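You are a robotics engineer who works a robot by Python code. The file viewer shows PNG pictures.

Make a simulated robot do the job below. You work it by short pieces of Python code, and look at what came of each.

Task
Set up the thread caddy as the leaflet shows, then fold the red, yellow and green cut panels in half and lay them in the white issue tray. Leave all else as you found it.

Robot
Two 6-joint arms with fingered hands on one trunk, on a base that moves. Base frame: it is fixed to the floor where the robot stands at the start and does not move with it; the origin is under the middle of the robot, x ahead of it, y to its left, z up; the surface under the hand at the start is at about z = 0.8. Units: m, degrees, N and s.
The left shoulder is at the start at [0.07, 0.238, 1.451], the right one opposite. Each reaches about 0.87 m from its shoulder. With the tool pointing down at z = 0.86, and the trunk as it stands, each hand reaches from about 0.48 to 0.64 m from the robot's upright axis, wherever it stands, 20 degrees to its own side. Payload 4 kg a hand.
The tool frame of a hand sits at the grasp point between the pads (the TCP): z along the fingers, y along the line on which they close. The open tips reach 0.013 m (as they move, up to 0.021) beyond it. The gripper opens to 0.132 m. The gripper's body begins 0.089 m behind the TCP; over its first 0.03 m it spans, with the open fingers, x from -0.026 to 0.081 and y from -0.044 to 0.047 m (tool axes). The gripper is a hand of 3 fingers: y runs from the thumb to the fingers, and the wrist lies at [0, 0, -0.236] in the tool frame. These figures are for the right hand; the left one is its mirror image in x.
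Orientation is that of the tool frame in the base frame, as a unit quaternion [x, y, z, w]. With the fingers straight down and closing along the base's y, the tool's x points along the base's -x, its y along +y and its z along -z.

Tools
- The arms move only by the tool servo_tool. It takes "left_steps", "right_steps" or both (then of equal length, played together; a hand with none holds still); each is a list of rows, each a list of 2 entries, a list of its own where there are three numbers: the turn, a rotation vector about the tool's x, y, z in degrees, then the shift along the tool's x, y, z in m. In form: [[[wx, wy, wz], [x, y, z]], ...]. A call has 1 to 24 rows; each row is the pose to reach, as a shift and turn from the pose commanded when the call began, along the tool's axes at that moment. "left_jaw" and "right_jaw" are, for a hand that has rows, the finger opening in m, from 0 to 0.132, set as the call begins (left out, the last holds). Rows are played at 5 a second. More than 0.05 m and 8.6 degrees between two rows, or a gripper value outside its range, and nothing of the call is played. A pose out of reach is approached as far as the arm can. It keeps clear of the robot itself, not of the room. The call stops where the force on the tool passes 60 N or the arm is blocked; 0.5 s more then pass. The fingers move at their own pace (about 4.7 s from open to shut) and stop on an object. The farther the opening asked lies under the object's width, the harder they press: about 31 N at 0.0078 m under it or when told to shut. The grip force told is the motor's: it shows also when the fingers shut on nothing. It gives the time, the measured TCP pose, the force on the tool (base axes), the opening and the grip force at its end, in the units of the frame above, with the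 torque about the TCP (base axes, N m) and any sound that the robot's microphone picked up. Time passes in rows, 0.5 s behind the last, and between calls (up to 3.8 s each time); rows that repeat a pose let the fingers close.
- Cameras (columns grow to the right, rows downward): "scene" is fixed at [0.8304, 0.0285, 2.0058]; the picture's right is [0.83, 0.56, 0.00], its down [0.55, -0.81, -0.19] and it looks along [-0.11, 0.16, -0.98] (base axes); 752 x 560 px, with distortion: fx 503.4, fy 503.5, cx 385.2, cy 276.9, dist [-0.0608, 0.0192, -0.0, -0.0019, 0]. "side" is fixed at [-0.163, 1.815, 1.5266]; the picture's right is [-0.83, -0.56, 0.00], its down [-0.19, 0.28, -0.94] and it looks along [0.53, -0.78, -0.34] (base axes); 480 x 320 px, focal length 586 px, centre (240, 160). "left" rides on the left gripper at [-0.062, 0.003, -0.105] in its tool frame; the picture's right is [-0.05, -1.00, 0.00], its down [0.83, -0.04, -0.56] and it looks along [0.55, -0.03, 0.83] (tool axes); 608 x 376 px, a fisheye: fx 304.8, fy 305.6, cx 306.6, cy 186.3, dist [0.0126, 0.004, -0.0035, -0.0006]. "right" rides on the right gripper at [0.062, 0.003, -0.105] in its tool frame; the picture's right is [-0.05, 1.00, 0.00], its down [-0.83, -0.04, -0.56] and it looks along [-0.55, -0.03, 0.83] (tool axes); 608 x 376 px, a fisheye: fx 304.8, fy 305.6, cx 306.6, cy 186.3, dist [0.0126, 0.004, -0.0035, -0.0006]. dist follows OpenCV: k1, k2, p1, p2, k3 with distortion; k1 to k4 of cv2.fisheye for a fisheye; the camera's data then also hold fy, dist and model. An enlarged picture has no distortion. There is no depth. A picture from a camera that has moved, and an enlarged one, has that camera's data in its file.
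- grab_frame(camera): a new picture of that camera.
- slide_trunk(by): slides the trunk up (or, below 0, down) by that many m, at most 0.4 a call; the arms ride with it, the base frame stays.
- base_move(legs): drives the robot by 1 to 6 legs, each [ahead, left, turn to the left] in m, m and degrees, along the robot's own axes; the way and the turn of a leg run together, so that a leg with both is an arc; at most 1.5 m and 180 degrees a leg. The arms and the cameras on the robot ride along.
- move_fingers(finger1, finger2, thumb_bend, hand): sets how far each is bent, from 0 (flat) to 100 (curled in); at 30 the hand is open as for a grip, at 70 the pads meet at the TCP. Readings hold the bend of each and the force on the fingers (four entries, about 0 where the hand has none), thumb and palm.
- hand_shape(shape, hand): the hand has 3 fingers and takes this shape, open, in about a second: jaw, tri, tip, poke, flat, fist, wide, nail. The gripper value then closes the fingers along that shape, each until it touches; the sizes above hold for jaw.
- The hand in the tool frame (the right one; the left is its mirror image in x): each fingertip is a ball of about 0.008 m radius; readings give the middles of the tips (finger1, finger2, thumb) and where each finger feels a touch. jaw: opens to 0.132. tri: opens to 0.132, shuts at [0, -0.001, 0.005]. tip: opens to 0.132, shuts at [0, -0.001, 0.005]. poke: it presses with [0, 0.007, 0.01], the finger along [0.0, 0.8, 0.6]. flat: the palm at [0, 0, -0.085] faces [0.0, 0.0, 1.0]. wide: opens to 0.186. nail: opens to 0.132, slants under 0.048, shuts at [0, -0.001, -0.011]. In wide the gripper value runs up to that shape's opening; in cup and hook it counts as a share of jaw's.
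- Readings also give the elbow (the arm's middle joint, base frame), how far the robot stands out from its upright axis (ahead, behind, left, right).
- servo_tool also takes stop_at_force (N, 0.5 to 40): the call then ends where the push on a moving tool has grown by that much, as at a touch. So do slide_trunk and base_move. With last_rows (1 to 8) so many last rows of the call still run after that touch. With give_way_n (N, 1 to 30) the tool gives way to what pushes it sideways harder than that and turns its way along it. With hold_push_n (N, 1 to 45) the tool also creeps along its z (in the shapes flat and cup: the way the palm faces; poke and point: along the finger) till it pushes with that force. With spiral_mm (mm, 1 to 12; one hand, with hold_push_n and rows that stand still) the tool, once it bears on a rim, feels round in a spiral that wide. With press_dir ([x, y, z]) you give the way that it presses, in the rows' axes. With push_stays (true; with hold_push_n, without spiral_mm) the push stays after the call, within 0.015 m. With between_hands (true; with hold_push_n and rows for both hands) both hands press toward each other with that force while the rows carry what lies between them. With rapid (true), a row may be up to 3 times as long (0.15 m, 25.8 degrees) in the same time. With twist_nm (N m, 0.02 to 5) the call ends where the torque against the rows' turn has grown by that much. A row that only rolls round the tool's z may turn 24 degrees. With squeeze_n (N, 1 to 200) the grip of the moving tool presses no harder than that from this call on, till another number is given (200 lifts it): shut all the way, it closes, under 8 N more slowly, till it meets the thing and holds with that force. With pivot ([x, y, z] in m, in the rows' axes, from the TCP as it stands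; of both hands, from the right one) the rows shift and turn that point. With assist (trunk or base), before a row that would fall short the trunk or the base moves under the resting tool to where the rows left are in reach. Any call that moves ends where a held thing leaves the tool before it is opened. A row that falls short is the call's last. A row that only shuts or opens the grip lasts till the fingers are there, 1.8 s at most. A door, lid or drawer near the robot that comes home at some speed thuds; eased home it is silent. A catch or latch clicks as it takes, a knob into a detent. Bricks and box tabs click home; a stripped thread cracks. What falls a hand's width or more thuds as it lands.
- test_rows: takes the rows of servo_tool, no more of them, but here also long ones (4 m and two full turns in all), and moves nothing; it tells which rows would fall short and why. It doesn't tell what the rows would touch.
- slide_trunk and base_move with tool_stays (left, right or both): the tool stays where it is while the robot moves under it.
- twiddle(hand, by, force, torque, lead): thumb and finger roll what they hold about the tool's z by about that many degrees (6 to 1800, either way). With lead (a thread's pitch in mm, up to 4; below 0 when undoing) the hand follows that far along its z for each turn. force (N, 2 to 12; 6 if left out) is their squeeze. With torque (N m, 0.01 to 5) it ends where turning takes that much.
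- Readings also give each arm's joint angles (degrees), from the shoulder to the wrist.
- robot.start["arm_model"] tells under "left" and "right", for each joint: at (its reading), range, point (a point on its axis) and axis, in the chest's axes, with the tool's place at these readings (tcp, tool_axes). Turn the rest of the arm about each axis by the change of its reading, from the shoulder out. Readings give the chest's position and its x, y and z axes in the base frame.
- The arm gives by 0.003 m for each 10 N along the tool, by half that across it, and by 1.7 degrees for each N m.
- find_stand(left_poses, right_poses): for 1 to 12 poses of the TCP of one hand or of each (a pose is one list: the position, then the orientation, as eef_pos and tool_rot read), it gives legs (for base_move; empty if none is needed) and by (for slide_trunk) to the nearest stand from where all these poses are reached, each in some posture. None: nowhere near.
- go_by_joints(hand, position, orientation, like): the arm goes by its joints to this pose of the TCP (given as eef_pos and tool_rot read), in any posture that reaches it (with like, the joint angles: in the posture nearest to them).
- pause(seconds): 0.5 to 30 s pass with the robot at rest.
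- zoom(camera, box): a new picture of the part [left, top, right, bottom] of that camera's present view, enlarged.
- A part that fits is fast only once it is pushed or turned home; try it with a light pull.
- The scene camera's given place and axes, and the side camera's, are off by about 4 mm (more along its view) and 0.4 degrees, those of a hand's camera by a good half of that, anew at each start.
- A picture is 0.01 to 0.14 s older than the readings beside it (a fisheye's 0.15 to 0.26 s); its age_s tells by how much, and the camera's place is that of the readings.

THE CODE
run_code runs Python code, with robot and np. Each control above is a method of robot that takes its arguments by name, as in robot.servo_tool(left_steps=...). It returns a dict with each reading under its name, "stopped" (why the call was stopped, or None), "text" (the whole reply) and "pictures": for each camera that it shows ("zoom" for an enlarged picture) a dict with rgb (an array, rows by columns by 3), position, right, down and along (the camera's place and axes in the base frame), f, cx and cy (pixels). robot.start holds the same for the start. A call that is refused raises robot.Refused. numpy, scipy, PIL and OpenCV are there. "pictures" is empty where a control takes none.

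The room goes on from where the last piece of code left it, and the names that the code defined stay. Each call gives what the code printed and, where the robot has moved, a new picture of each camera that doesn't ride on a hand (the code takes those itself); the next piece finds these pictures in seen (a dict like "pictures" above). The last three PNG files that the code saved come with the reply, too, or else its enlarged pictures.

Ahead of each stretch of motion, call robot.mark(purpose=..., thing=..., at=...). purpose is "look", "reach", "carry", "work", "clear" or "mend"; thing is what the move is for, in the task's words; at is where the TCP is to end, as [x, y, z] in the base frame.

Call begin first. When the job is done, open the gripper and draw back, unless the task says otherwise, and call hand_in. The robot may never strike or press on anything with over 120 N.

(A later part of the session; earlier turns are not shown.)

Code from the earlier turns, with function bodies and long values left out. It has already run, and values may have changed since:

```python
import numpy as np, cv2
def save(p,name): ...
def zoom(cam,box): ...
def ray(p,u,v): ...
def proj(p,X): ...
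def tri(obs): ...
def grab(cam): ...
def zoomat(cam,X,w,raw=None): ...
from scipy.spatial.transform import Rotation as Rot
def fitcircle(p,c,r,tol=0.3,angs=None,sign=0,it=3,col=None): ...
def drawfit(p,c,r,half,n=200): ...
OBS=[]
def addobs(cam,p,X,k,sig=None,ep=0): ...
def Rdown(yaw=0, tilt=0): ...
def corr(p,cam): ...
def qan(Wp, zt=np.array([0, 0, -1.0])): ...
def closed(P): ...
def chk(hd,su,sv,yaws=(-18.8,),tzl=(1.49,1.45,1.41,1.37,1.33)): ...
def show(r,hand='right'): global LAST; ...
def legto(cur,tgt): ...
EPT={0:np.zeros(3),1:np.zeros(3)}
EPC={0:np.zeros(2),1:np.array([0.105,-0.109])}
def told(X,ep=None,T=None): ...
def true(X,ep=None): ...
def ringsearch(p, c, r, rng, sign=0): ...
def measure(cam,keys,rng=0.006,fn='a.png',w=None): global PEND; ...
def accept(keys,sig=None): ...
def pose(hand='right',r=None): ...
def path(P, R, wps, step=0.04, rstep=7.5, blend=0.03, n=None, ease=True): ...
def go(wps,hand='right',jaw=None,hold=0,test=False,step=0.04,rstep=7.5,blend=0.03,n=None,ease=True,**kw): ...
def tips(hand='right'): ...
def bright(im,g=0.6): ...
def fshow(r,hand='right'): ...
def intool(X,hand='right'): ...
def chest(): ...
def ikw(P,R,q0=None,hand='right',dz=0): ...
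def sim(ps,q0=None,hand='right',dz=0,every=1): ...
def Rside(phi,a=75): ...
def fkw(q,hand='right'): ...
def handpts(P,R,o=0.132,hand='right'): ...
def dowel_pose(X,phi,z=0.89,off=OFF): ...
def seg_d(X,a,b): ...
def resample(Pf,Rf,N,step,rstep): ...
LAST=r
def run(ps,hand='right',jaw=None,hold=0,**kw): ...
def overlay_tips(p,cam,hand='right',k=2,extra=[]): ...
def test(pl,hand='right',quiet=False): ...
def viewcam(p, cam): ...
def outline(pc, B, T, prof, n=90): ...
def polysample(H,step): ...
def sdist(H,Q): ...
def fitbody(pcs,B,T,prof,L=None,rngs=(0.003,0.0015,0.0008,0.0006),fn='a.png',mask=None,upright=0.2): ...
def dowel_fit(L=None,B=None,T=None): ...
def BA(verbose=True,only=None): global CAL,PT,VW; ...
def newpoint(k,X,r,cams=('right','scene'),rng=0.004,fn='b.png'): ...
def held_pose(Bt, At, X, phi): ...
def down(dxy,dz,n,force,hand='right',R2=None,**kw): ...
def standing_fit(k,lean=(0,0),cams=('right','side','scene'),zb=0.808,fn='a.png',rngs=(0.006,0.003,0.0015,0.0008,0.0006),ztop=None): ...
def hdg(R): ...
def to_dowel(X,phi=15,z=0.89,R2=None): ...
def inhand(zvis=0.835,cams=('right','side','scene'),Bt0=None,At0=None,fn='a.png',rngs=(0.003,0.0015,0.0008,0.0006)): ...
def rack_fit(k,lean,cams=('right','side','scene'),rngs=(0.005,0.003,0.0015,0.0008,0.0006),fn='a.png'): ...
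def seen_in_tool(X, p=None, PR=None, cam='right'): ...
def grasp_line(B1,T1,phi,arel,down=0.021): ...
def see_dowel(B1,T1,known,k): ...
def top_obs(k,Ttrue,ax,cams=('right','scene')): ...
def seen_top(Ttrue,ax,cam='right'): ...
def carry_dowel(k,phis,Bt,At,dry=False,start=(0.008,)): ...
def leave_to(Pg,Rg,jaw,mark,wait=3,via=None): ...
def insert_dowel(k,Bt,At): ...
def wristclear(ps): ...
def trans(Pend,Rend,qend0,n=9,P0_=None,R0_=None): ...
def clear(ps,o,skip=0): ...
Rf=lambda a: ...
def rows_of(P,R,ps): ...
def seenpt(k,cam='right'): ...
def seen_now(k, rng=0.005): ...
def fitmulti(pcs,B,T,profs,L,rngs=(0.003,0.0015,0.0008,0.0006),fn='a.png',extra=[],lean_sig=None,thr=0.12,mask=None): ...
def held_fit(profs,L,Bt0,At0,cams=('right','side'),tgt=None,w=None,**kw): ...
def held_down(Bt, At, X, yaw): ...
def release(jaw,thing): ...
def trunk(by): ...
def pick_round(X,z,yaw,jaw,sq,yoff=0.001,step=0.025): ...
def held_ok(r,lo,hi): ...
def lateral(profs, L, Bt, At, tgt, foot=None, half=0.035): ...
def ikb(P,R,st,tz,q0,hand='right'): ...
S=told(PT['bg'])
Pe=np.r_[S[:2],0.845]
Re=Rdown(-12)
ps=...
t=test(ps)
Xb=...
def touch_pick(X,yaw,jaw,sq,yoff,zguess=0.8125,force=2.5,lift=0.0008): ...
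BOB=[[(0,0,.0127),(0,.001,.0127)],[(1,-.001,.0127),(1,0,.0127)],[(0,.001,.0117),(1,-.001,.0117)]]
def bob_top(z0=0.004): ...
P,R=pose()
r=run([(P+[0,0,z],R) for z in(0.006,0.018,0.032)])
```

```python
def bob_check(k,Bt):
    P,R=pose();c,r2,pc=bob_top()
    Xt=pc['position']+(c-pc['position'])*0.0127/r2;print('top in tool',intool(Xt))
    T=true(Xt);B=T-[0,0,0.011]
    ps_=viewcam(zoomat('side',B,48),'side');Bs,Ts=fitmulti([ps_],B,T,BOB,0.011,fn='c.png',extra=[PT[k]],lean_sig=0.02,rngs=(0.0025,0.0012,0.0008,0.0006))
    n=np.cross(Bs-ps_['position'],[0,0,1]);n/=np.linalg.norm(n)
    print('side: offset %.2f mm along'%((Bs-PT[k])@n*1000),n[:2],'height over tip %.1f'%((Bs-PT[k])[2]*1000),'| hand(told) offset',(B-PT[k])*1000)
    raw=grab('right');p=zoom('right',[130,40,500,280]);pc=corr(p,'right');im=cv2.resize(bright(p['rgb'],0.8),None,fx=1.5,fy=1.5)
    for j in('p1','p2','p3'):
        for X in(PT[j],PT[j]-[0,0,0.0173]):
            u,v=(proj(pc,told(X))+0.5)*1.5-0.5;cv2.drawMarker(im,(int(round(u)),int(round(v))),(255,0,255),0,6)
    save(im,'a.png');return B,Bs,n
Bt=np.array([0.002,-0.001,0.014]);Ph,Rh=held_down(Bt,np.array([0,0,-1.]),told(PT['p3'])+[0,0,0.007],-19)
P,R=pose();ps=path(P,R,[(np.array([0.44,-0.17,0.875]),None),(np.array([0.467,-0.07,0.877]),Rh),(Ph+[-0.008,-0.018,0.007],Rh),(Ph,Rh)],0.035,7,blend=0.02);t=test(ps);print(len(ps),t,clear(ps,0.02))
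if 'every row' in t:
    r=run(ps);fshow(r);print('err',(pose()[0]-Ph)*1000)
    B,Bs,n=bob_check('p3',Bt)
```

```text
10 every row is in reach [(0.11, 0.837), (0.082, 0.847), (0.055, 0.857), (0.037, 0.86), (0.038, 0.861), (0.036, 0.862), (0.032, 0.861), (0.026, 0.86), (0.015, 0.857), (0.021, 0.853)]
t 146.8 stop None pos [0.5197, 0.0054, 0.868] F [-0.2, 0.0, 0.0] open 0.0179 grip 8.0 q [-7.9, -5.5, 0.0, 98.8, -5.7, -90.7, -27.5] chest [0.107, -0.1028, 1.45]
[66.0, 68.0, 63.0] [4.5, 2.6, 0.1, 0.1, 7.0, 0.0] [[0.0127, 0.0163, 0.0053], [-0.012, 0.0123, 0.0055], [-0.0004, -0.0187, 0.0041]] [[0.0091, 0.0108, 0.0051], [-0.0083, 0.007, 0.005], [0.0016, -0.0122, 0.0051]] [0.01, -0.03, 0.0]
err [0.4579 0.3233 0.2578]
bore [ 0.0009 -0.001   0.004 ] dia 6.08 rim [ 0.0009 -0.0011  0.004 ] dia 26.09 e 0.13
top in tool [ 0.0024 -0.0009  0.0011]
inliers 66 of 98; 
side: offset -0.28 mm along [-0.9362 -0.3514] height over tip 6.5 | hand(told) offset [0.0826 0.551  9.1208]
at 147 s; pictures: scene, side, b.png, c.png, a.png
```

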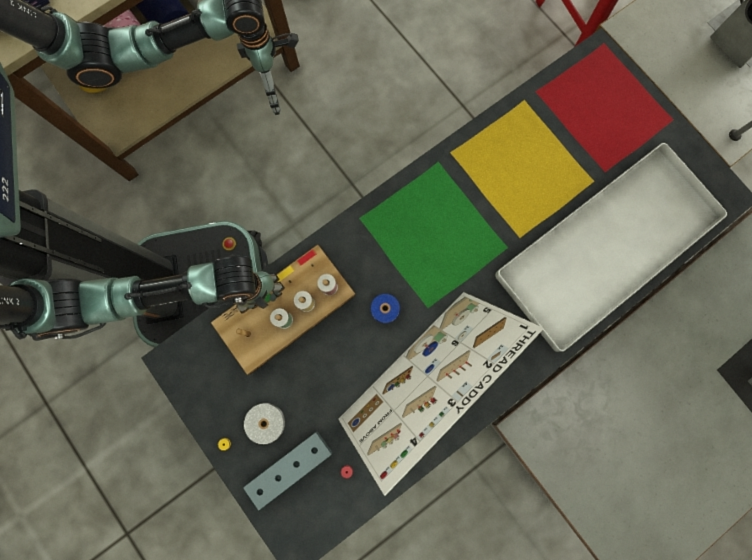

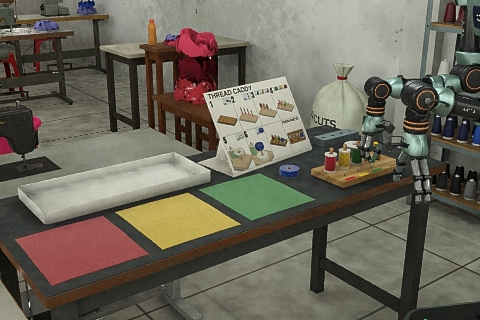

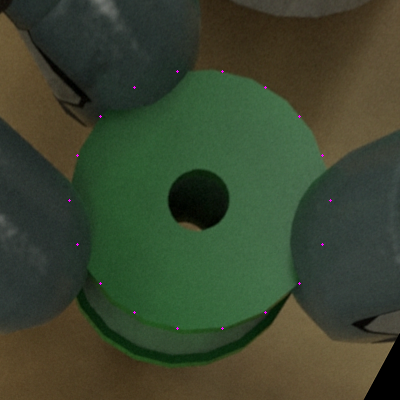

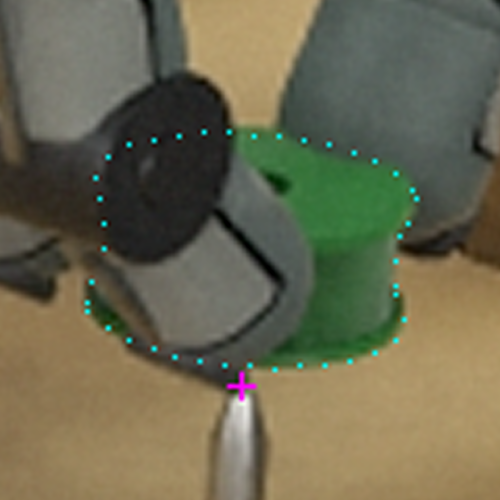

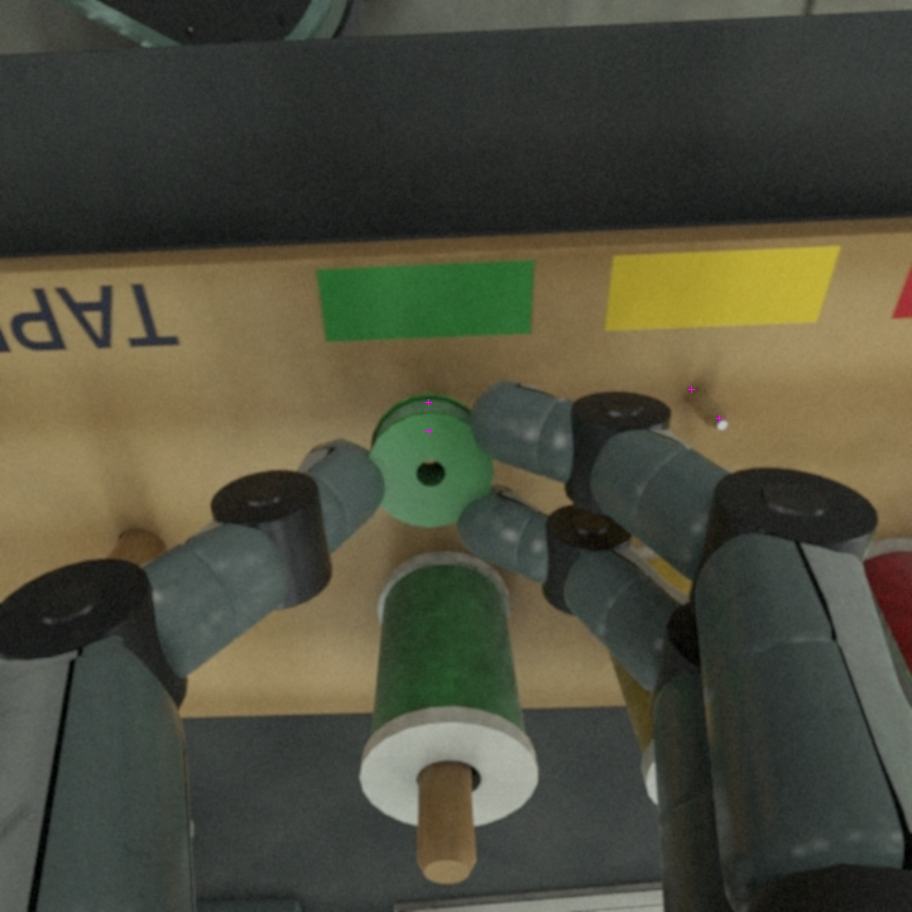

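```python
robot.mark(purpose='work',thing='green bobbin',at=list(pose()[0]-[0,0,0.024]))
r=down([0,-0.0003],0.028,8,2.5)
c,r2,pc=bob_top()
save(cv2.resize(zoomat('side',PT['p3'],48)['rgb'],None,fx=2,fy=2),'a.png')
```

```text
t 149.0 stop stopped in row 8 (right hand): the force on the tool changed by as much as was asked; the commanded pose now lies on the row's line, as far along as the tool got pos [0.5197, 0.0053, 0.8442] F [-0.6, 0.7, 0.3] open 0.0179 grip 8.4 q [-7.4, -5.0, 0.0, 94.1, -5.2, -86.5, -26.9] chest [0.1072, -0.1023, 1.45]
[66.0, 68.0, 63.0] [5.3, 2.2, 0.0, 0.1, 6.8, 0.1] [[0.0126, 0.0155, 0.0042], [-0.012, 0.0123, 0.0055], [-0.0004, -0.0187, 0.0041]] [[0.0086, 0.0096, 0.0046], [-0.0079, 0.0073, 0.0048], [0.0015, -0.0133, 0.0042]] [0.01, -0.01, 0.0]
went [  0.   -0.1 -23.8]
bore [ 0.001  -0.0015  0.004 ] dia 6.22 rim [ 0.001  -0.0016  0.004 ] dia 25.80 e 0.05
at 149 s; pictures: scene, side, b.png, a.png
```

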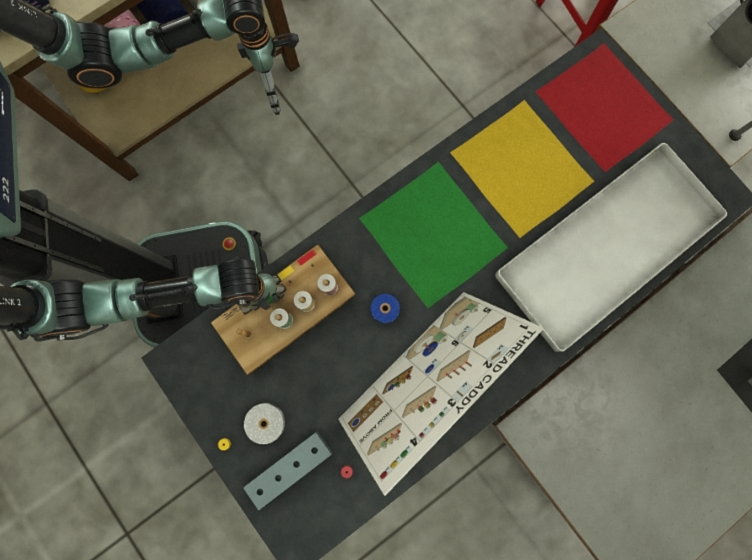

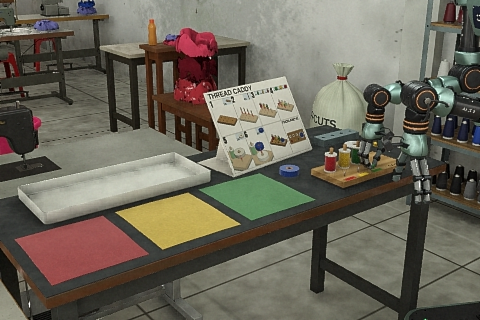

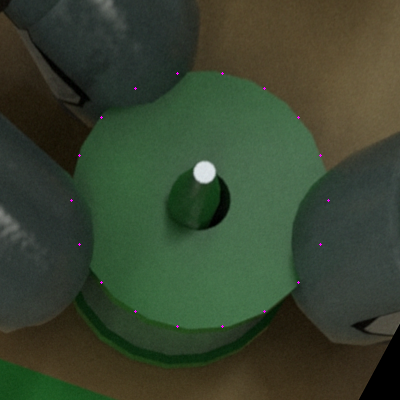

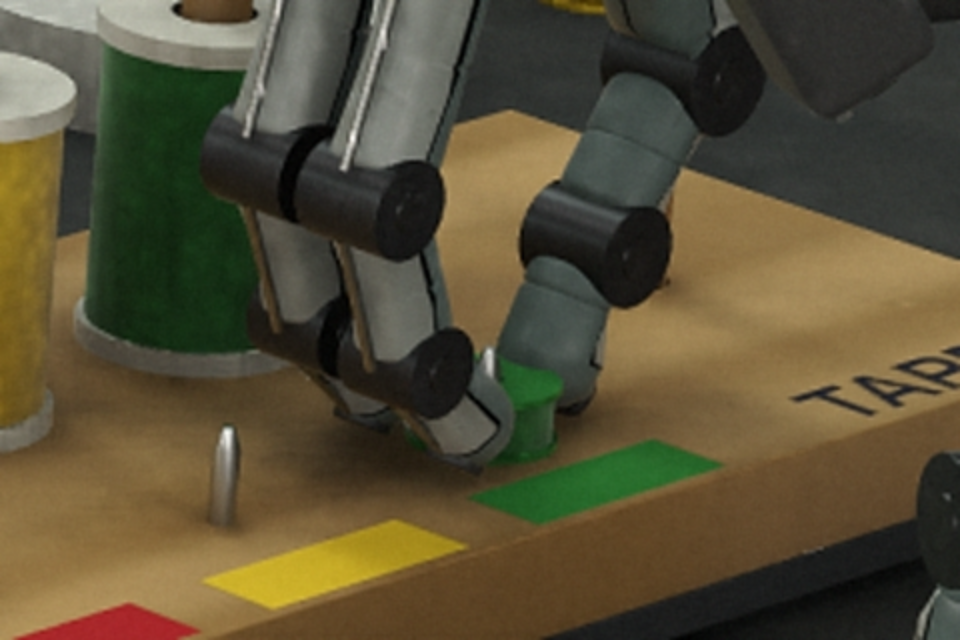

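```python
def release_low(jaw,thing):
    P,R=pose();robot.mark(purpose='clear',thing=thing,at=list(P+[0,0,0.05]))
    return run([(P+[0,0,0.001],R)],jaw=jaw,hold=2)
P,R=pose();S=told(PT['by']);Pe=np.r_[S[:2],0.845];Re=Rdown(-12)
ps=path(P,R,[(P+[-0.003,-0.005,0.055],R),(np.array([0.505,-0.045,0.945]),None),(np.array([0.545,-0.17,0.94]),None),(Pe+[-0.006,0.015,0.03],Re),(Pe,Re)],0.045,8,blend=0.025);t=test(ps);print(len(ps),t,clear(ps,0.04));sim(ps,every=3)
if 'every row' in t and min(c[0] for c in clear(ps,0.04))>0.012:
    release_low(0.034,'green bobbin')
    robot.mark(purpose='reach',thing='yellow bobbin',at=[S[0],S[1],0.814])
    r=run(ps,jaw=0.04)
    raw=measure('right','by tw',0.005,fn='b.png')
    print(intool(seenpt('by')));Xb=seenpt('by')
    save(zoomat('side',PT['h3'],110),'a.png')
```

```text
12 every row is in reach [(0.02, 0.85), (0.033, 0.889), (0.012, 0.919), (0.026, 0.929), (0.019, 0.927), (0.022, 0.925), (0.058, 0.916), (0.086, 0.9), (0.115, 0.884), (0.15, 0.869), (0.18, 0.843), (0.187, 0.83)]
0 [0.519 0.003 0.865] [ -8.  -5.  98.  -5. -90. -27.] m 18 
3 [ 0.514 -0.074  0.944] [ -18.    8.  121.    7. -103.  -24.] m 12 
6 [ 0.555 -0.19   0.931] [-34.  47. 120.  38. -79.  -9.] m 24 
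9 [ 0.607 -0.293  0.884] [-44.  63. 103.  53. -53. -19.] m 22 
11 [ 0.623 -0.327  0.845] [-39.  55.  91.  55. -52. -33.] m 27
at 149 s; pictures: scene, side
```

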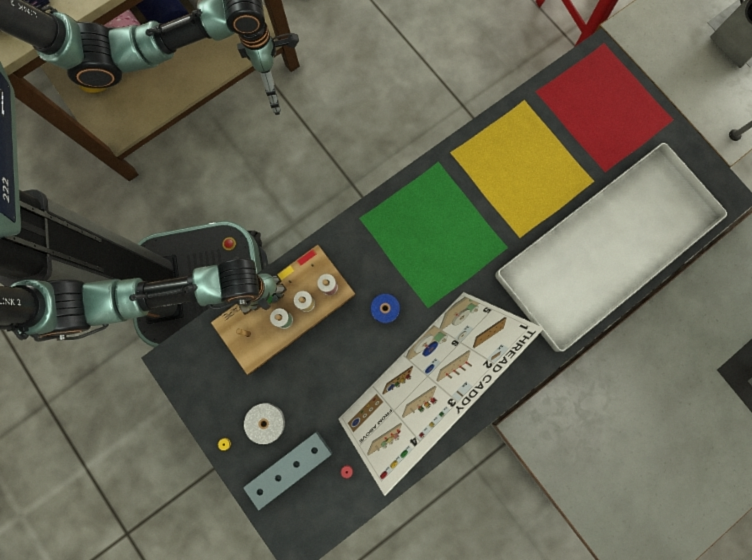

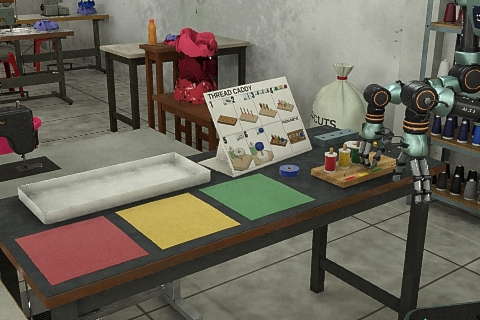

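```python
ps=path(P,R,[(P+[-0.002,-0.008,0.105],R),(np.array([0.548,-0.17,0.945]),None),(Pe+[-0.006,0.015,0.03],Re),(Pe,Re)],0.045,8,blend=0.03);t=test(ps);print(len(ps),t,clear(ps,0.04))
if 'every row' in t and min(c[0] for c in clear(ps,0.04))>0.014:
    release_low(0.034,'green bobbin')
    robot.mark(purpose='reach',thing='yellow bobbin',at=[S[0],S[1],0.814])
    r=run(ps,jaw=0.04)
    raw=measure('right','by tw',0.005,fn='b.png')
    print(intool(seenpt('by')));Xb=seenpt('by')
    save(zoomat('side',PT['h3'],110),'a.png')
```

```text
12 every row is in reach [(0.02, 0.851), (0.039, 0.894), (0.032, 0.931), (0.021, 0.933), (0.03, 0.932), (0.02, 0.931), (0.053, 0.922), (0.085, 0.905), (0.114, 0.888), (0.149, 0.87), (0.18, 0.843), (0.187, 0.83)]
t 150.6 stop None pos [0.5193, 0.0051, 0.8447] F [-0.2, 0.0, 0.2] open 0.0334 grip 0.0 q [-7.5, -5.1, 0.0, 94.2, -5.3, -86.5, -27.0] chest [0.107, -0.1027, 1.45]
   > left_mean force: [0.24, 0.17, 0.16]
   > right_mean force: [-0.06, -0.06, 0.27]
t 154.1 stop None pos [0.6242, -0.327, 0.8454] F [-0.2, 0.0, 0.1] open 0.0391 grip 0.1 q [-39.5, 56.0, 0.0, 91.7, 55.0, -51.3, -32.2] chest [0.1077, -0.1042, 1.45]
by at [ 0.624  -0.3267  0.8108] d mm [1.2 0.4] dia 6.09 e 0.01
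tw at [ 0.6708 -0.2391  0.8198] d mm [-2.6 -2.8] dia 23.58 e 0.58
[0.0002 0.0002 0.0346]
at 154 s; pictures: scene, side, b.png, a.png
```

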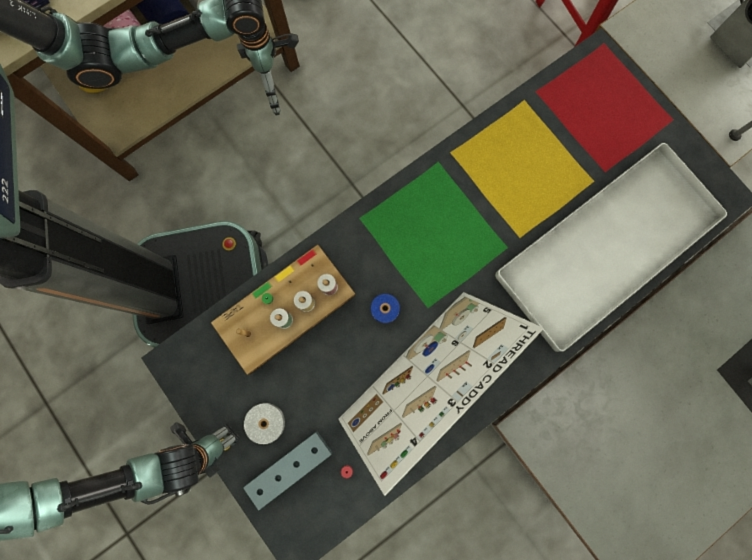

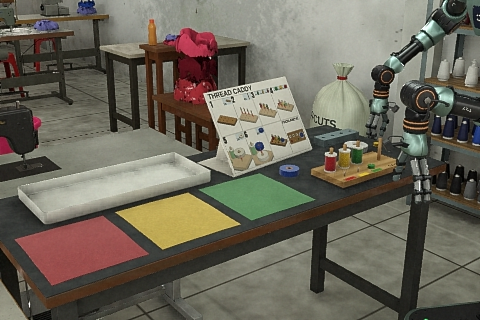

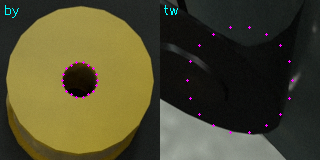

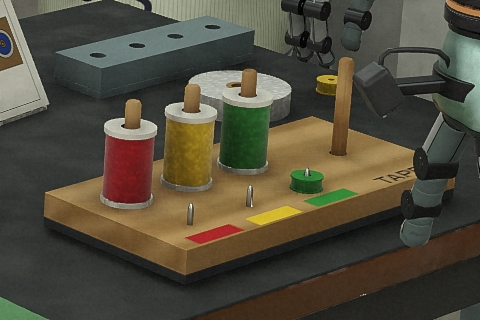

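```python
r=touch_pick(Xb,-12,0.035,8,0.0,zguess=0.814,lift=0.0003)
if r and held_ok(r,0.014,0.023):
    c,r2,pc=bob_top();Xt=intool(pc['position']+(c-pc['position'])*0.01275/r2);print(Xt)
    Bt=np.array([Xt[0],Xt[1],0.014]);Ph,Rh=held_down(Bt,np.array([0,0,-1.]),told(PT['p2'])+[0,0,0.007],-19)
    P,R=pose();ps=[(P+[0,0,0.008],R)]+path(P+[0,0,0.008],R,[(P+[-0.005,0.01,0.05],R),(np.array([0.55,-0.17,0.948]),None),(np.array([0.52,-0.005,0.948]),Rh),(Ph+[-0.003,-0.012,0.018],Rh),(Ph,Rh)],0.04,7,blend=0.025);t=test(ps);print(len(ps),t,clear(ps,0.02))
    if 'every row' in t and min(c[0] for c in clear(ps,0.02))>0.012:
        robot.mark(purpose='carry',thing='yellow bobbin',at=list(Ph-[0,0,0.024]))
        r=run(ps);fshow(r);print('err',(pose()[0]-Ph)*1000)
        B,Bs,n=bob_check('p2',Bt)
```

```text
t 156.3 stop stopped in row 7 (right hand): the force on the tool changed by as much as was asked; the commanded pose now lies on the row's line, as far along as the tool got pos [0.6235, -0.3266, 0.8141] F [-0.1, 0.2, 1.7] open 0.0357 grip 0.1 q [-33.4, 48.2, 0.0, 84.8, 51.1, -53.1, -38.9] chest [0.1073, -0.1043, 1.45]
[60.0, 59.0, 59.0] [1.8, 0.0, 0.1, 0.0, 0.1, 0.1] [[0.0123, 0.025, 0.005], [-0.0113, 0.0264, 0.0052], [-0.0003, -0.026, 0.0044]] [[0.0114, 0.024, 0.0138], None, None] [0.03, 0.0, 0.0]
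t 158.6 stop None pos [0.6237, -0.3264, 0.8145] F [0.4, 0.9, 2.6] open 0.0167 grip 7.8 q [-33.5, 48.2, 0.0, 84.9, 51.1, -53.1, -38.8] chest [0.1073, -0.1039, 1.45]
   > left_mean force: [0.37, 0.18, 0.07]
   > right_mean force: [0.47, 0.93, 2.69]
[64.0, 64.0, 65.0] [5.8, 3.7, 0.1, 0.1, 7.2, 0.0] [[0.0117, 0.0167, 0.0058], [-0.0121, 0.0169, 0.0053], [0.0, -0.0175, 0.0043]] [[0.0107, 0.014, 0.0087], [-0.0079, 0.0119, 0.0054], [0.0003, -0.0089, 0.004]] [0.06, 0.01, -0.02]
bore [-0.0001  0.0022  0.004 ] dia 6.06 rim [-0.0001  0.0022  0.004 ] dia 25.76 e 0.05
[0.0005 0.0022 0.0029]
15 every row is in reach [(0.187, 0.807), (0.182, 0.826), (0.161, 0.857), (0.129, 0.875), (0.101, 0.892), (0.08, 0.91), (0.058, 0.927), (0.027, 0.933), (0.021, 0.933), (0.024, 0.933), (0.029, 0.933), (0.04, 0.92), (0.035, 0.893), (0.038, 0.864), (0.037, 0.853)]
t 162.7 stop None pos [0.5384, 0.0642, 0.8649] F [0.0, -0.1, 0.0] open 0.0163 grip 7.7 q [1.9, -9.1, 0.0, 87.5, -9.4, -89.3, -26.5] chest [0.1071, -0.1023, 1.45]
[64.0, 64.0, 65.0] [4.1, 3.6, 0.0, 0.0, 7.6, 0.0] [[0.0117, 0.0167, 0.0058], [-0.0121, 0.0169, 0.0053], [0.0, -0.0175, 0.0043]] [[0.0084, 0.0122, 0.0055], [-0.0078, 0.0118, 0.0051], [0.0007, -0.0106, 0.0045]] [0.01, 0.0, 0.0]
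err [ 0.1097  0.2924 -2.8396]
bore [-0.0003  0.0021  0.004 ] dia 6.08 rim [-0.0004  0.0021  0.004 ] dia 25.82 e 0.08
top in tool [0.0006 0.0021 0.0022]
inliers 55 of 96; 
side: offset -0.51 mm along [-0.9282 -0.3721] height over tip 4.5 | hand(told) offset [-0.0826  0.2742  4.9362]
at 163 s; pictures: scene, side, b.png, c.png, a.png
```

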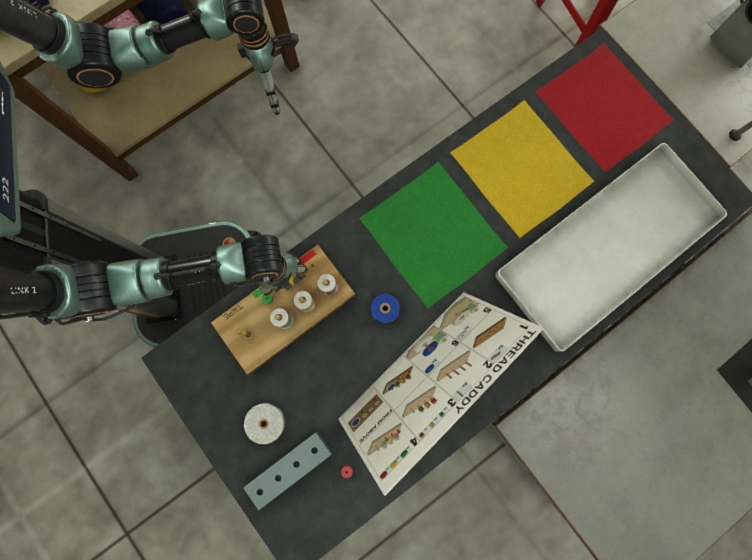

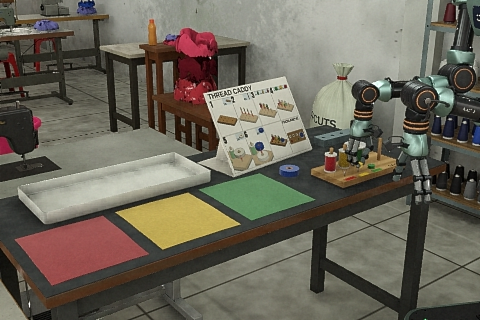

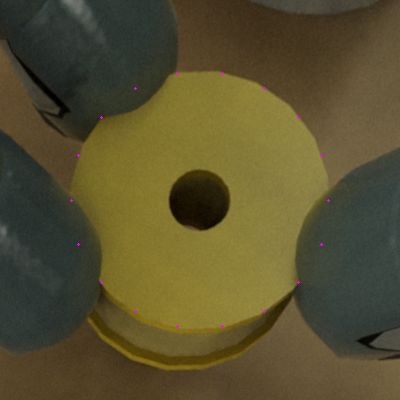

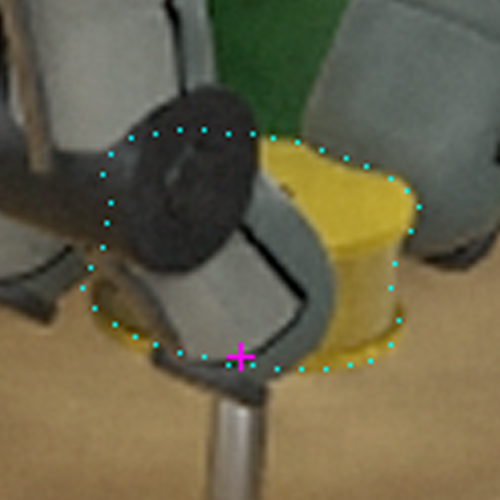

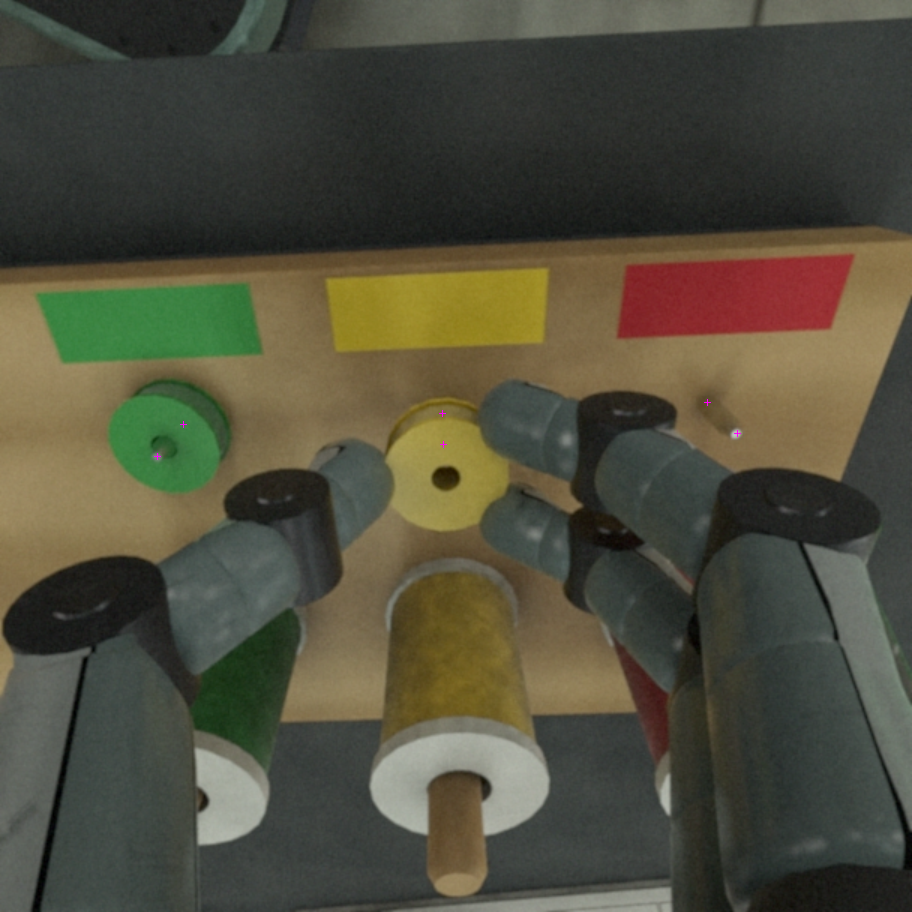

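```python
robot.mark(purpose='work',thing='yellow bobbin',at=list(pose()[0]-[0,0,0.021]))
r=down([0,-0.0002],0.0255,8,2.5)
c,r2,pc=bob_top()
# leaflet's right edge, for clearance
za=zoom('scene',[320,390,420,510]);zb=zoom('side',[260,65,330,165]);save(za,'a.png');save(cv2.resize(zb['rgb'],None,fx=2,fy=2),'c.png')
```

```text
t 164.9 stop stopped in row 8 (right hand): the force on the tool changed by as much as was asked; the commanded pose now lies on the row's line, as far along as the tool got pos [0.5386, 0.0638, 0.8447] F [-0.4, 1.0, 0.0] open 0.0163 grip 7.9 q [2.4, -8.5, 0.0, 83.3, -8.7, -85.6, -25.9] chest [0.1072, -0.102, 1.45]
[64.0, 65.0, 65.0] [4.6, 3.7, 0.1, 0.0, 7.1, 0.1] [[0.0117, 0.0167, 0.0058], [-0.0121, 0.0169, 0.0053], [0.0, -0.0175, 0.0043]] [[0.0091, 0.0123, 0.0059], [-0.0079, 0.0114, 0.0041], [0.0, -0.0101, 0.0041]] [0.01, -0.02, 0.0]
went [  0.2  -0.4 -20.2]
bore [-0.0004  0.002   0.004 ] dia 6.13 rim [-0.0003  0.002   0.004 ] dia 25.73 e 0.06
at 165 s; pictures: scene, side, b.png, a.png, c.png
```

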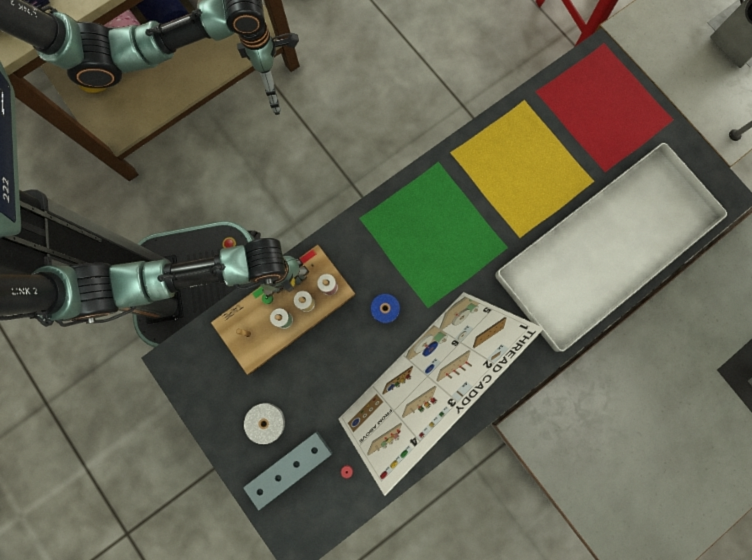

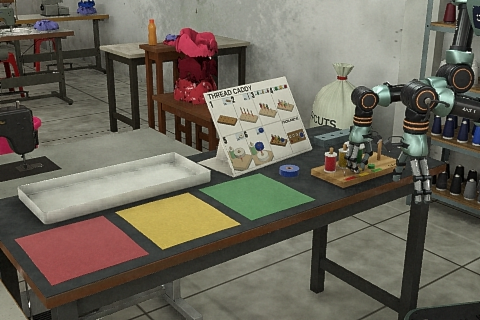

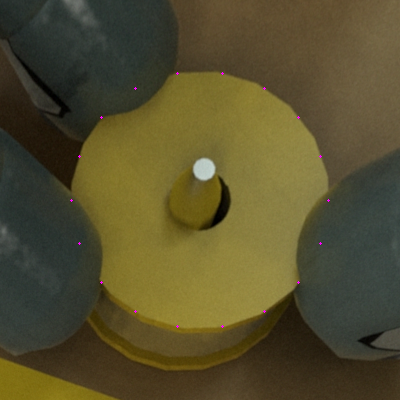

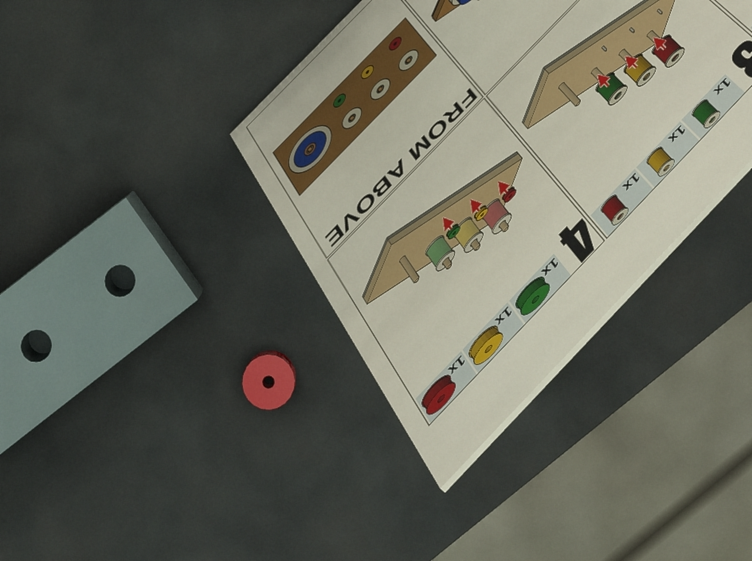

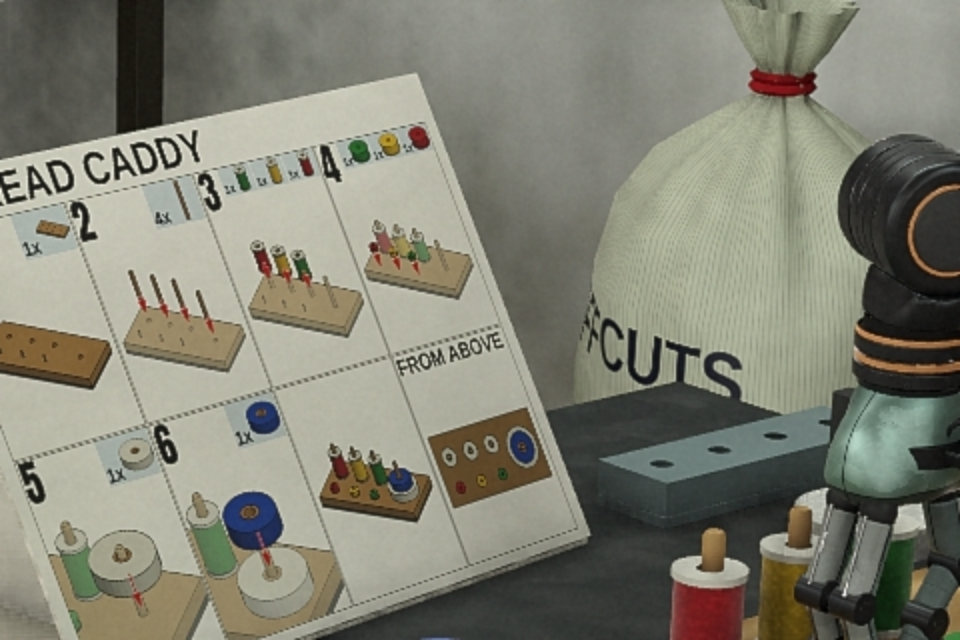

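```python
LT=tri([(corr(za,'scene'),443,489),(corr(zb,'side'),208,36.5)])[0];LB=tri([(corr(za,'scene'),230,134),(corr(zb,'side'),295,268.5)])[0];print(LT,LB)
def leafclear(ps,o=0.04):
    out=[]
    for p_,r_ in ps:
        y=0.0165+o/2;L=[[x,yy*s,z] for x in(-.023,0,.023) for s in(-1,1) for yy,z in[(y,.01),(.06,-.03),(.062,-.055),(.05,-.09),(.047,-.11),(.04,-.14)]]+[[.085,0,-.1],[-.046,0,-.105],[-.046,0,-.14]]+[[0.058*np.cos(a),0.058*np.sin(a),z] for a in np.arange(0,6.28,0.5) for z in(-.21,-.236,-.26)]
        H=p_+np.array(L)@r_.T;out.append(round(float(seg_d(H,told(LB),told(LT)).min()),3))
    return out
c0=np.array(LAST['robot x, y, heading'][:2]);Rz7=Rot.from_euler('z',-7,degrees=True).as_matrix()
Pa=np.r_[c0,0]+Rz7@(np.array([0.884,-0.275,1.0])-np.r_[c0,0]);print(Pa)
P,R=pose();ps=path(P,R,[(P+[-0.002,-0.006,0.045],R),(P+[0.0,-0.025,0.11],R),(Pa,Rdown(-26))],0.045,8,blend=0.025);t=test(ps);print(len(ps),t,clear(ps,0.04),leafclear(ps));sim(ps,every=4)
print(leafclear([(np.r_[told(PT['br'])[:2],z],Rdown(-19)) for z in(0.814,0.83,0.85,0.87,0.9)]))
if 'every row' in t and min(c[0] for c in clear(ps,0.04))>0.012:
    release_low(0.034,'yellow bobbin')
    robot.mark(purpose='reach',thing='red bobbin',at=[*told(PT['br'])[:2],0.814])
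    r=run(ps,jaw=0.04)
    r=robot.base_move(legs=[[0,0,7]]);show(r);print(r['robot x, y, heading'])
    EP=2;EPT[2]=EPT[1].copy();EPC[2]=EPC[1].copy()
    raw=measure('right','br tw',0.018,fn='b.png');save(cv2.resize(bright(raw['rgb'],0.8),None,fx=2,fy=2),'c.png')
```

```text
[ 0.9572 -0.1561  1.0651] [ 0.8101 -0.1276  0.804 ]
[ 0.858  -0.3687  1.    ]
16 every row is in reach [(0.037, 0.85), (0.038, 0.892), (0.033, 0.931), (0.029, 0.943), (0.043, 0.947), (0.045, 0.951), (0.075, 0.954), (0.112, 0.958), (0.152, 0.962), (0.193, 0.965), (0.231, 0.969), (0.264, 0.973), (0.299, 0.976), (0.335, 0.98), (0.373, 0.984), (0.386, 0.985)] [0.308, 0.314, 0.319, 0.294, 0.266, 0.239, 0.207, 0.177, 0.151, 0.131, 0.12, 0.115, 0.119, 0.134, 0.153, 0.16]
0 [0.538 0.061 0.866] [  2.  -9.  87.  -9. -89. -27.] m 14 
4 [ 0.59  -0.026  0.962] [  -1.   10.  109.   10. -107.  -22.] m 8 
8 [ 0.693 -0.159  0.977] [ -8.  48. 102.  47. -90. -15.] m 25 
12 [ 0.797 -0.291  0.991] [-11.  67.  79.  69. -75. -32.] m 40 
15 [ 0.858 -0.369  1.   ] [  6.  63.  53.  65. -79. -53.] m 36 
[0.019, 0.019, 0.016, 0.012, 0.005]
t 166.4 stop None pos [0.5382, 0.064, 0.8459] F [0.0, 0.0, -0.1] open 0.0327 grip 0.1 q [2.4, -8.6, 0.0, 83.5, -8.9, -85.8, -25.9] chest [0.1071, -0.1023, 1.45]
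   > left_mean force: [0.49, 0.27, 0.13]
   > right_mean force: [-0.09, 0.01, -0.07]
t 170.9 stop None pos [0.8569, -0.3692, 1.0003] F [-0.1, 0.0, 0.1] open 0.0384 grip 0.0 q [2.7, 64.6, 0.0, 55.4, 66.9, -78.1, -51.4] chest [0.1085, -0.1041, 1.45]
t 172.4 stop None pos [0.8829, -0.2761, 1.001] F [0.0, 0.1, -0.1] open 0.0388 grip 0.0 q [2.4, 64.7, 0.0, 55.7, 67.1, -78.0, -51.2] chest [0.1082, -0.1029, 1.45]
[0.1088, -0.1049, 50.9]
br at [ 0.892  -0.22    0.8108] d mm [0.2 1.2] dia 5.98 e 0.02
tw out of view
at 172 s; pictures: scene, side, b.png, c.png
```

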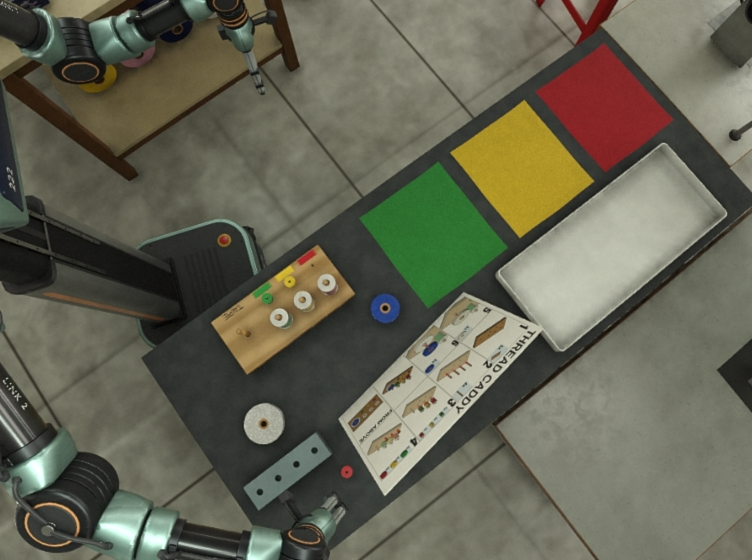

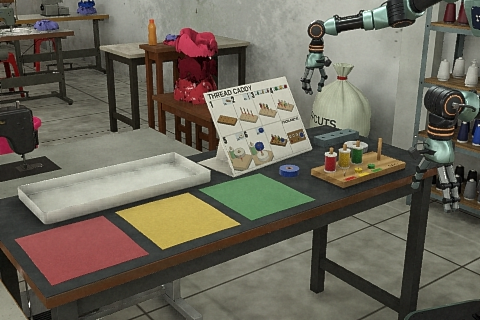

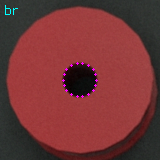

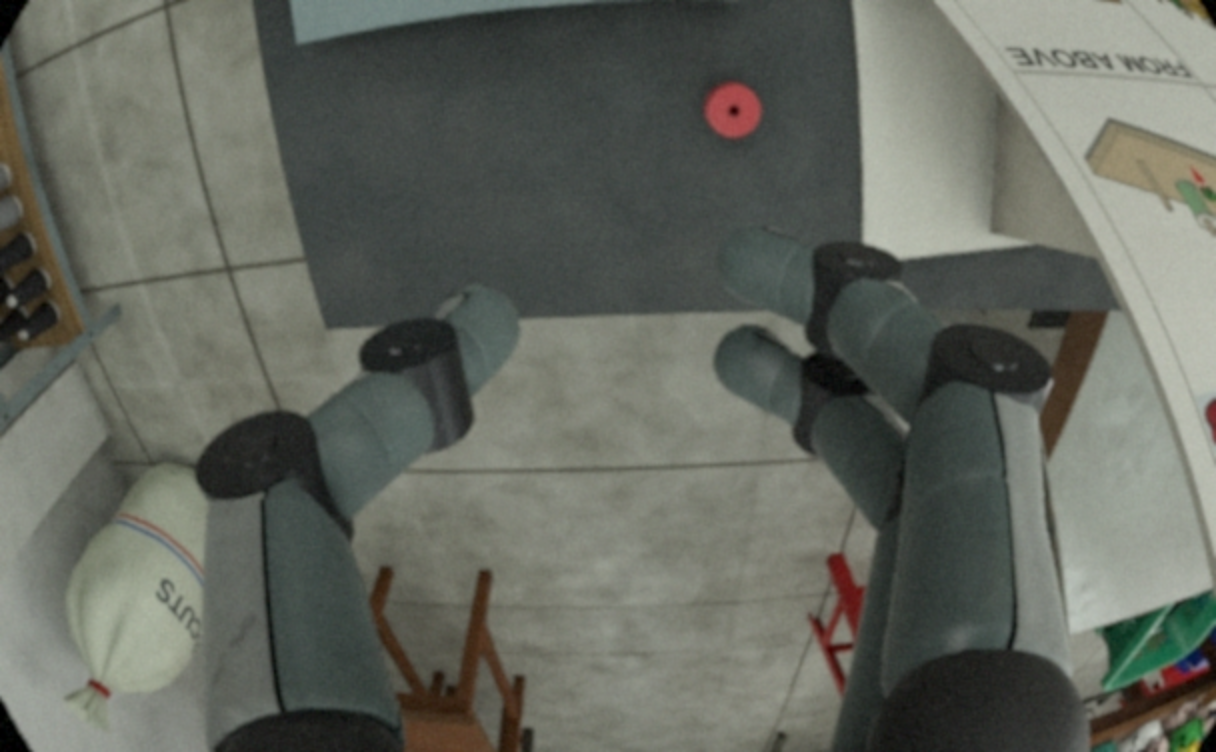

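```python
accept('br');Xb=seenpt('br')
for yw in(-19,-10,0,15,30): print(yw,leafclear([(np.r_[Xb[:2],z],Rdown(yw)) for z in(0.814,0.84)]))
r=trunk(-0.137);P,R=pose();Pe=np.r_[Xb[:2],0.836]
ps=path(P,R,[(Pe+[-0.002,-0.012,0.004],None),(Pe,Rdown(-15))],0.025,blend=0.01);t=test(ps);print(len(ps),t,leafclear(ps));sim(ps)
if 'every row' in t and min(leafclear(ps))>0.012:
    r=run(ps,jaw=0.036)
    raw=measure('right','br',0.005,fn='b.png');Xb=seenpt('br');print(intool(Xb))
    save(zoomat('side',[0.9,-0.2,0.95],150),'a.png')
```

```text
-19 [0.018, 0.016]
-10 [0.014, 0.018]
0 [0.017, 0.014]
15 [0.015, 0.019]
30 [0.018, 0.016]
t 174.7 stop None pos [0.8824, -0.2769, 0.8648] F [-0.2, 0.1, -0.2] open 0.0388 grip 0.1 q [2.1, 65.0, 0.0, 56.0, 67.4, -78.0, -51.0] chest [0.108, -0.104, 1.313]
4 every row is in reach [0.053, 0.037, 0.024, 0.017]
0 [ 0.884 -0.267  0.859] [  7.  62.  54.  63. -80. -52.] m 35 
1 [ 0.887 -0.247  0.849] [ 12.  58.  51.  57. -81. -55.] m 34 
2 [ 0.891 -0.227  0.838] [ 17.  54.  48.  51. -81. -57.] m 34 
3 [ 0.892 -0.22   0.836] [ 19.  53.  47.  50. -81. -57.] m 34 
t 176.6 stop None pos [0.8926, -0.2211, 0.8355] F [-0.1, -0.1, -0.1] open 0.0353 grip 0.1 q [17.6, 53.7, 0.0, 47.8, 51.2, -80.9, -57.4] chest [0.1083, -0.1037, 1.313]
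br at [ 0.8924 -0.2224  0.8108] d mm [ 0.6 -1.2] dia 6.05 e 0.01
[-0.0002 -0.0014  0.0247]
at 177 s; pictures: scene, side, b.png, a.png
```

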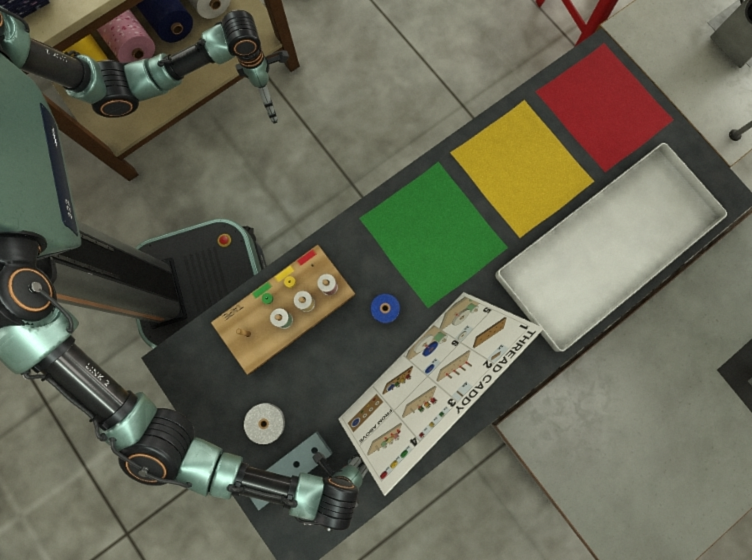

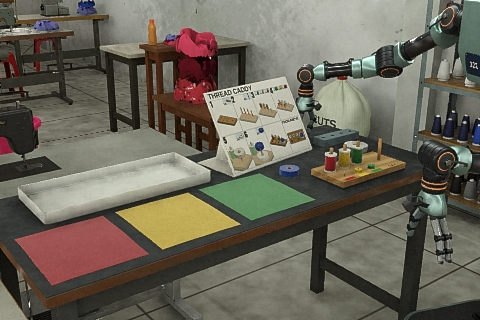

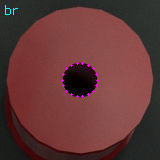

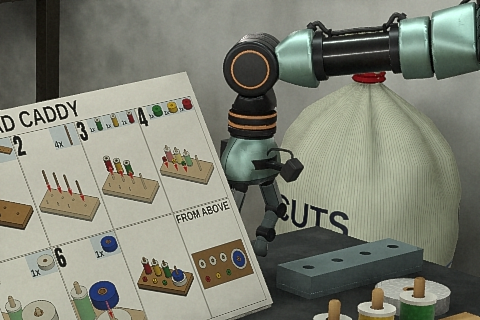

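```python
r=touch_pick(Xb,-15,0.035,8,0.001,zguess=0.814,lift=0.0004)
if r and held_ok(r,0.014,0.023):
    c,r2,pc=bob_top();Xt=intool(pc['position']+(c-pc['position'])*0.01275/r2);print(Xt)
    Bt=np.array([Xt[0],Xt[1],0.014]);Ph,Rh=held_down(Bt,np.array([0,0,-1.]),told(PT['p1'])+[0,0,0.008],-19)
    robot.mark(purpose='carry',thing='red bobbin',at=list(Ph-[0,0,0.024]))
    P,R=pose();ps=[(P+[0,0,0.008],R),(P+[-0.004,-0.012,0.02],R),(P+[-0.011,-0.032,0.028],R),(P+[-0.014,-0.042,0.03],R)];print(test(ps),leafclear(ps,0.02))
    r=run(ps);r=trunk(0.137);fshow(r)
    P,R=pose();ps=path(P,R,[(np.array([0.76,-0.19,0.97]),None),(np.array([0.553,0.112,0.955]),Rh),(Ph+[0,0,0.02],Rh),(Ph,Rh)],0.045,7,blend=0.025);t=test(ps);print(len(ps),t,clear(ps,0.02),leafclear(ps))
    if 'every row' in t and min(c[0] for c in clear(ps,0.02))>0.012 and held_ok(r,0.014,0.023):
        r=run(ps);fshow(r);print('err',(pose()[0]-Ph)*1000)
        B,Bs,n=bob_check('p1',Bt)
```

```text
t 178.5 stop stopped in row 7 (right hand): the force on the tool changed by as much as was asked; the commanded pose now lies on the row's line, as far along as the tool got pos [0.8923, -0.2231, 0.8144] F [0.0, 0.0, -0.2] open 0.0353 grip 0.1 q [19.7, 51.4, 0.0, 43.0, 48.4, -78.3, -59.3] chest [0.1083, -0.1036, 1.3129]
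[59.0, 59.0, 59.0] [0.0, 0.0, 0.0, 0.0, 0.0, 0.0] [[0.0114, 0.0256, 0.0055], [-0.0127, 0.0254, 0.0053], [-0.0002, -0.0272, 0.0031]] None [0.01, 0.01, 0.0]
t 180.4 stop None pos [0.8923, -0.2232, 0.8145] F [0.0, 0.1, -0.1] open 0.0179 grip 5.5 q [19.7, 51.4, 0.0, 43.1, 48.4, -78.3, -59.3] chest [0.1083, -0.1036, 1.3129]
   > left_mean force: [0.27, 0.09, 0.04]
   > right_mean force: [0.03, 0.09, -0.11]
[64.0, 66.0, 65.0] [3.6, 1.4, 0.0, 0.1, 3.6, 0.1] [[0.0126, 0.0171, 0.0044], [-0.0118, 0.0151, 0.0045], [-0.0001, -0.0175, 0.0037]] [[0.008, 0.012, 0.0056], [-0.007, 0.0122, 0.0044], [-0.0003, -0.0098, 0.0038]] [-0.01, 0.0, 0.0]
bore [0.0005 0.0021 0.004 ] dia 6.10 rim [0.0004 0.002  0.004 ] dia 25.99 e 0.10
[0.0016 0.0021 0.002 ]
every row is in reach [0.019, 0.031, 0.044, 0.053]
t 181.7 stop None pos [0.8785, -0.2646, 0.8448] F [-0.1, 0.0, -0.1] open 0.0175 grip 7.6 q [4.2, 61.5, 0.0, 55.1, 63.4, -77.5, -54.5] chest [0.1082, -0.1038, 1.3129]
t 183.5 stop the held thing left the tool; the commanded pose is now the measured one pos [0.8791, -0.265, 0.9406] F [-0.1, 0.1, 0.4] open 0.011 grip 7.4 q [3.5, 62.3, 0.0, 56.0, 64.3, -77.7, -54.0] chest [0.1088, -0.1034, 1.4033]
   > heard: thud
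[70.0, 71.0, 68.0] [0.0, 0.0, 0.1, 0.1, 0.1, 0.1] [[0.011, 0.0087, 0.003], [-0.0118, 0.0083, 0.0031], [-0.0006, -0.0078, 0.0014]] None [-0.01, 0.01, -0.01]
15 right hand would fall short: row 4 (row 4: the arm can't take that pose from this posture; short by 0.042 m and 0.0 degrees; another posture of the arm reaches the last pose; with assist the robot looks for a place from which the rows are in reach) [(0.306, 0.93), (0.274, 0.938), (0.243, 0.947), (0.215, 0.954), (0.175, 0.953), (0.137, 0.951), (0.102, 0.949), (0.075, 0.948), (0.043, 0.946), (0.03, 0.944), (0.03, 0.943), (0.036, 0.941), (0.042, 0.91), (0.038, 0.869), (0.036, 0.854)] [0.047, 0.048, 0.069, 0.093, 0.117, 0.146, 0.174, 0.201, 0.231, 0.264, 0.298, 0.333, 0.341, 0.331, 0.328]
at 184 s; pictures: scene, side, b.png
```

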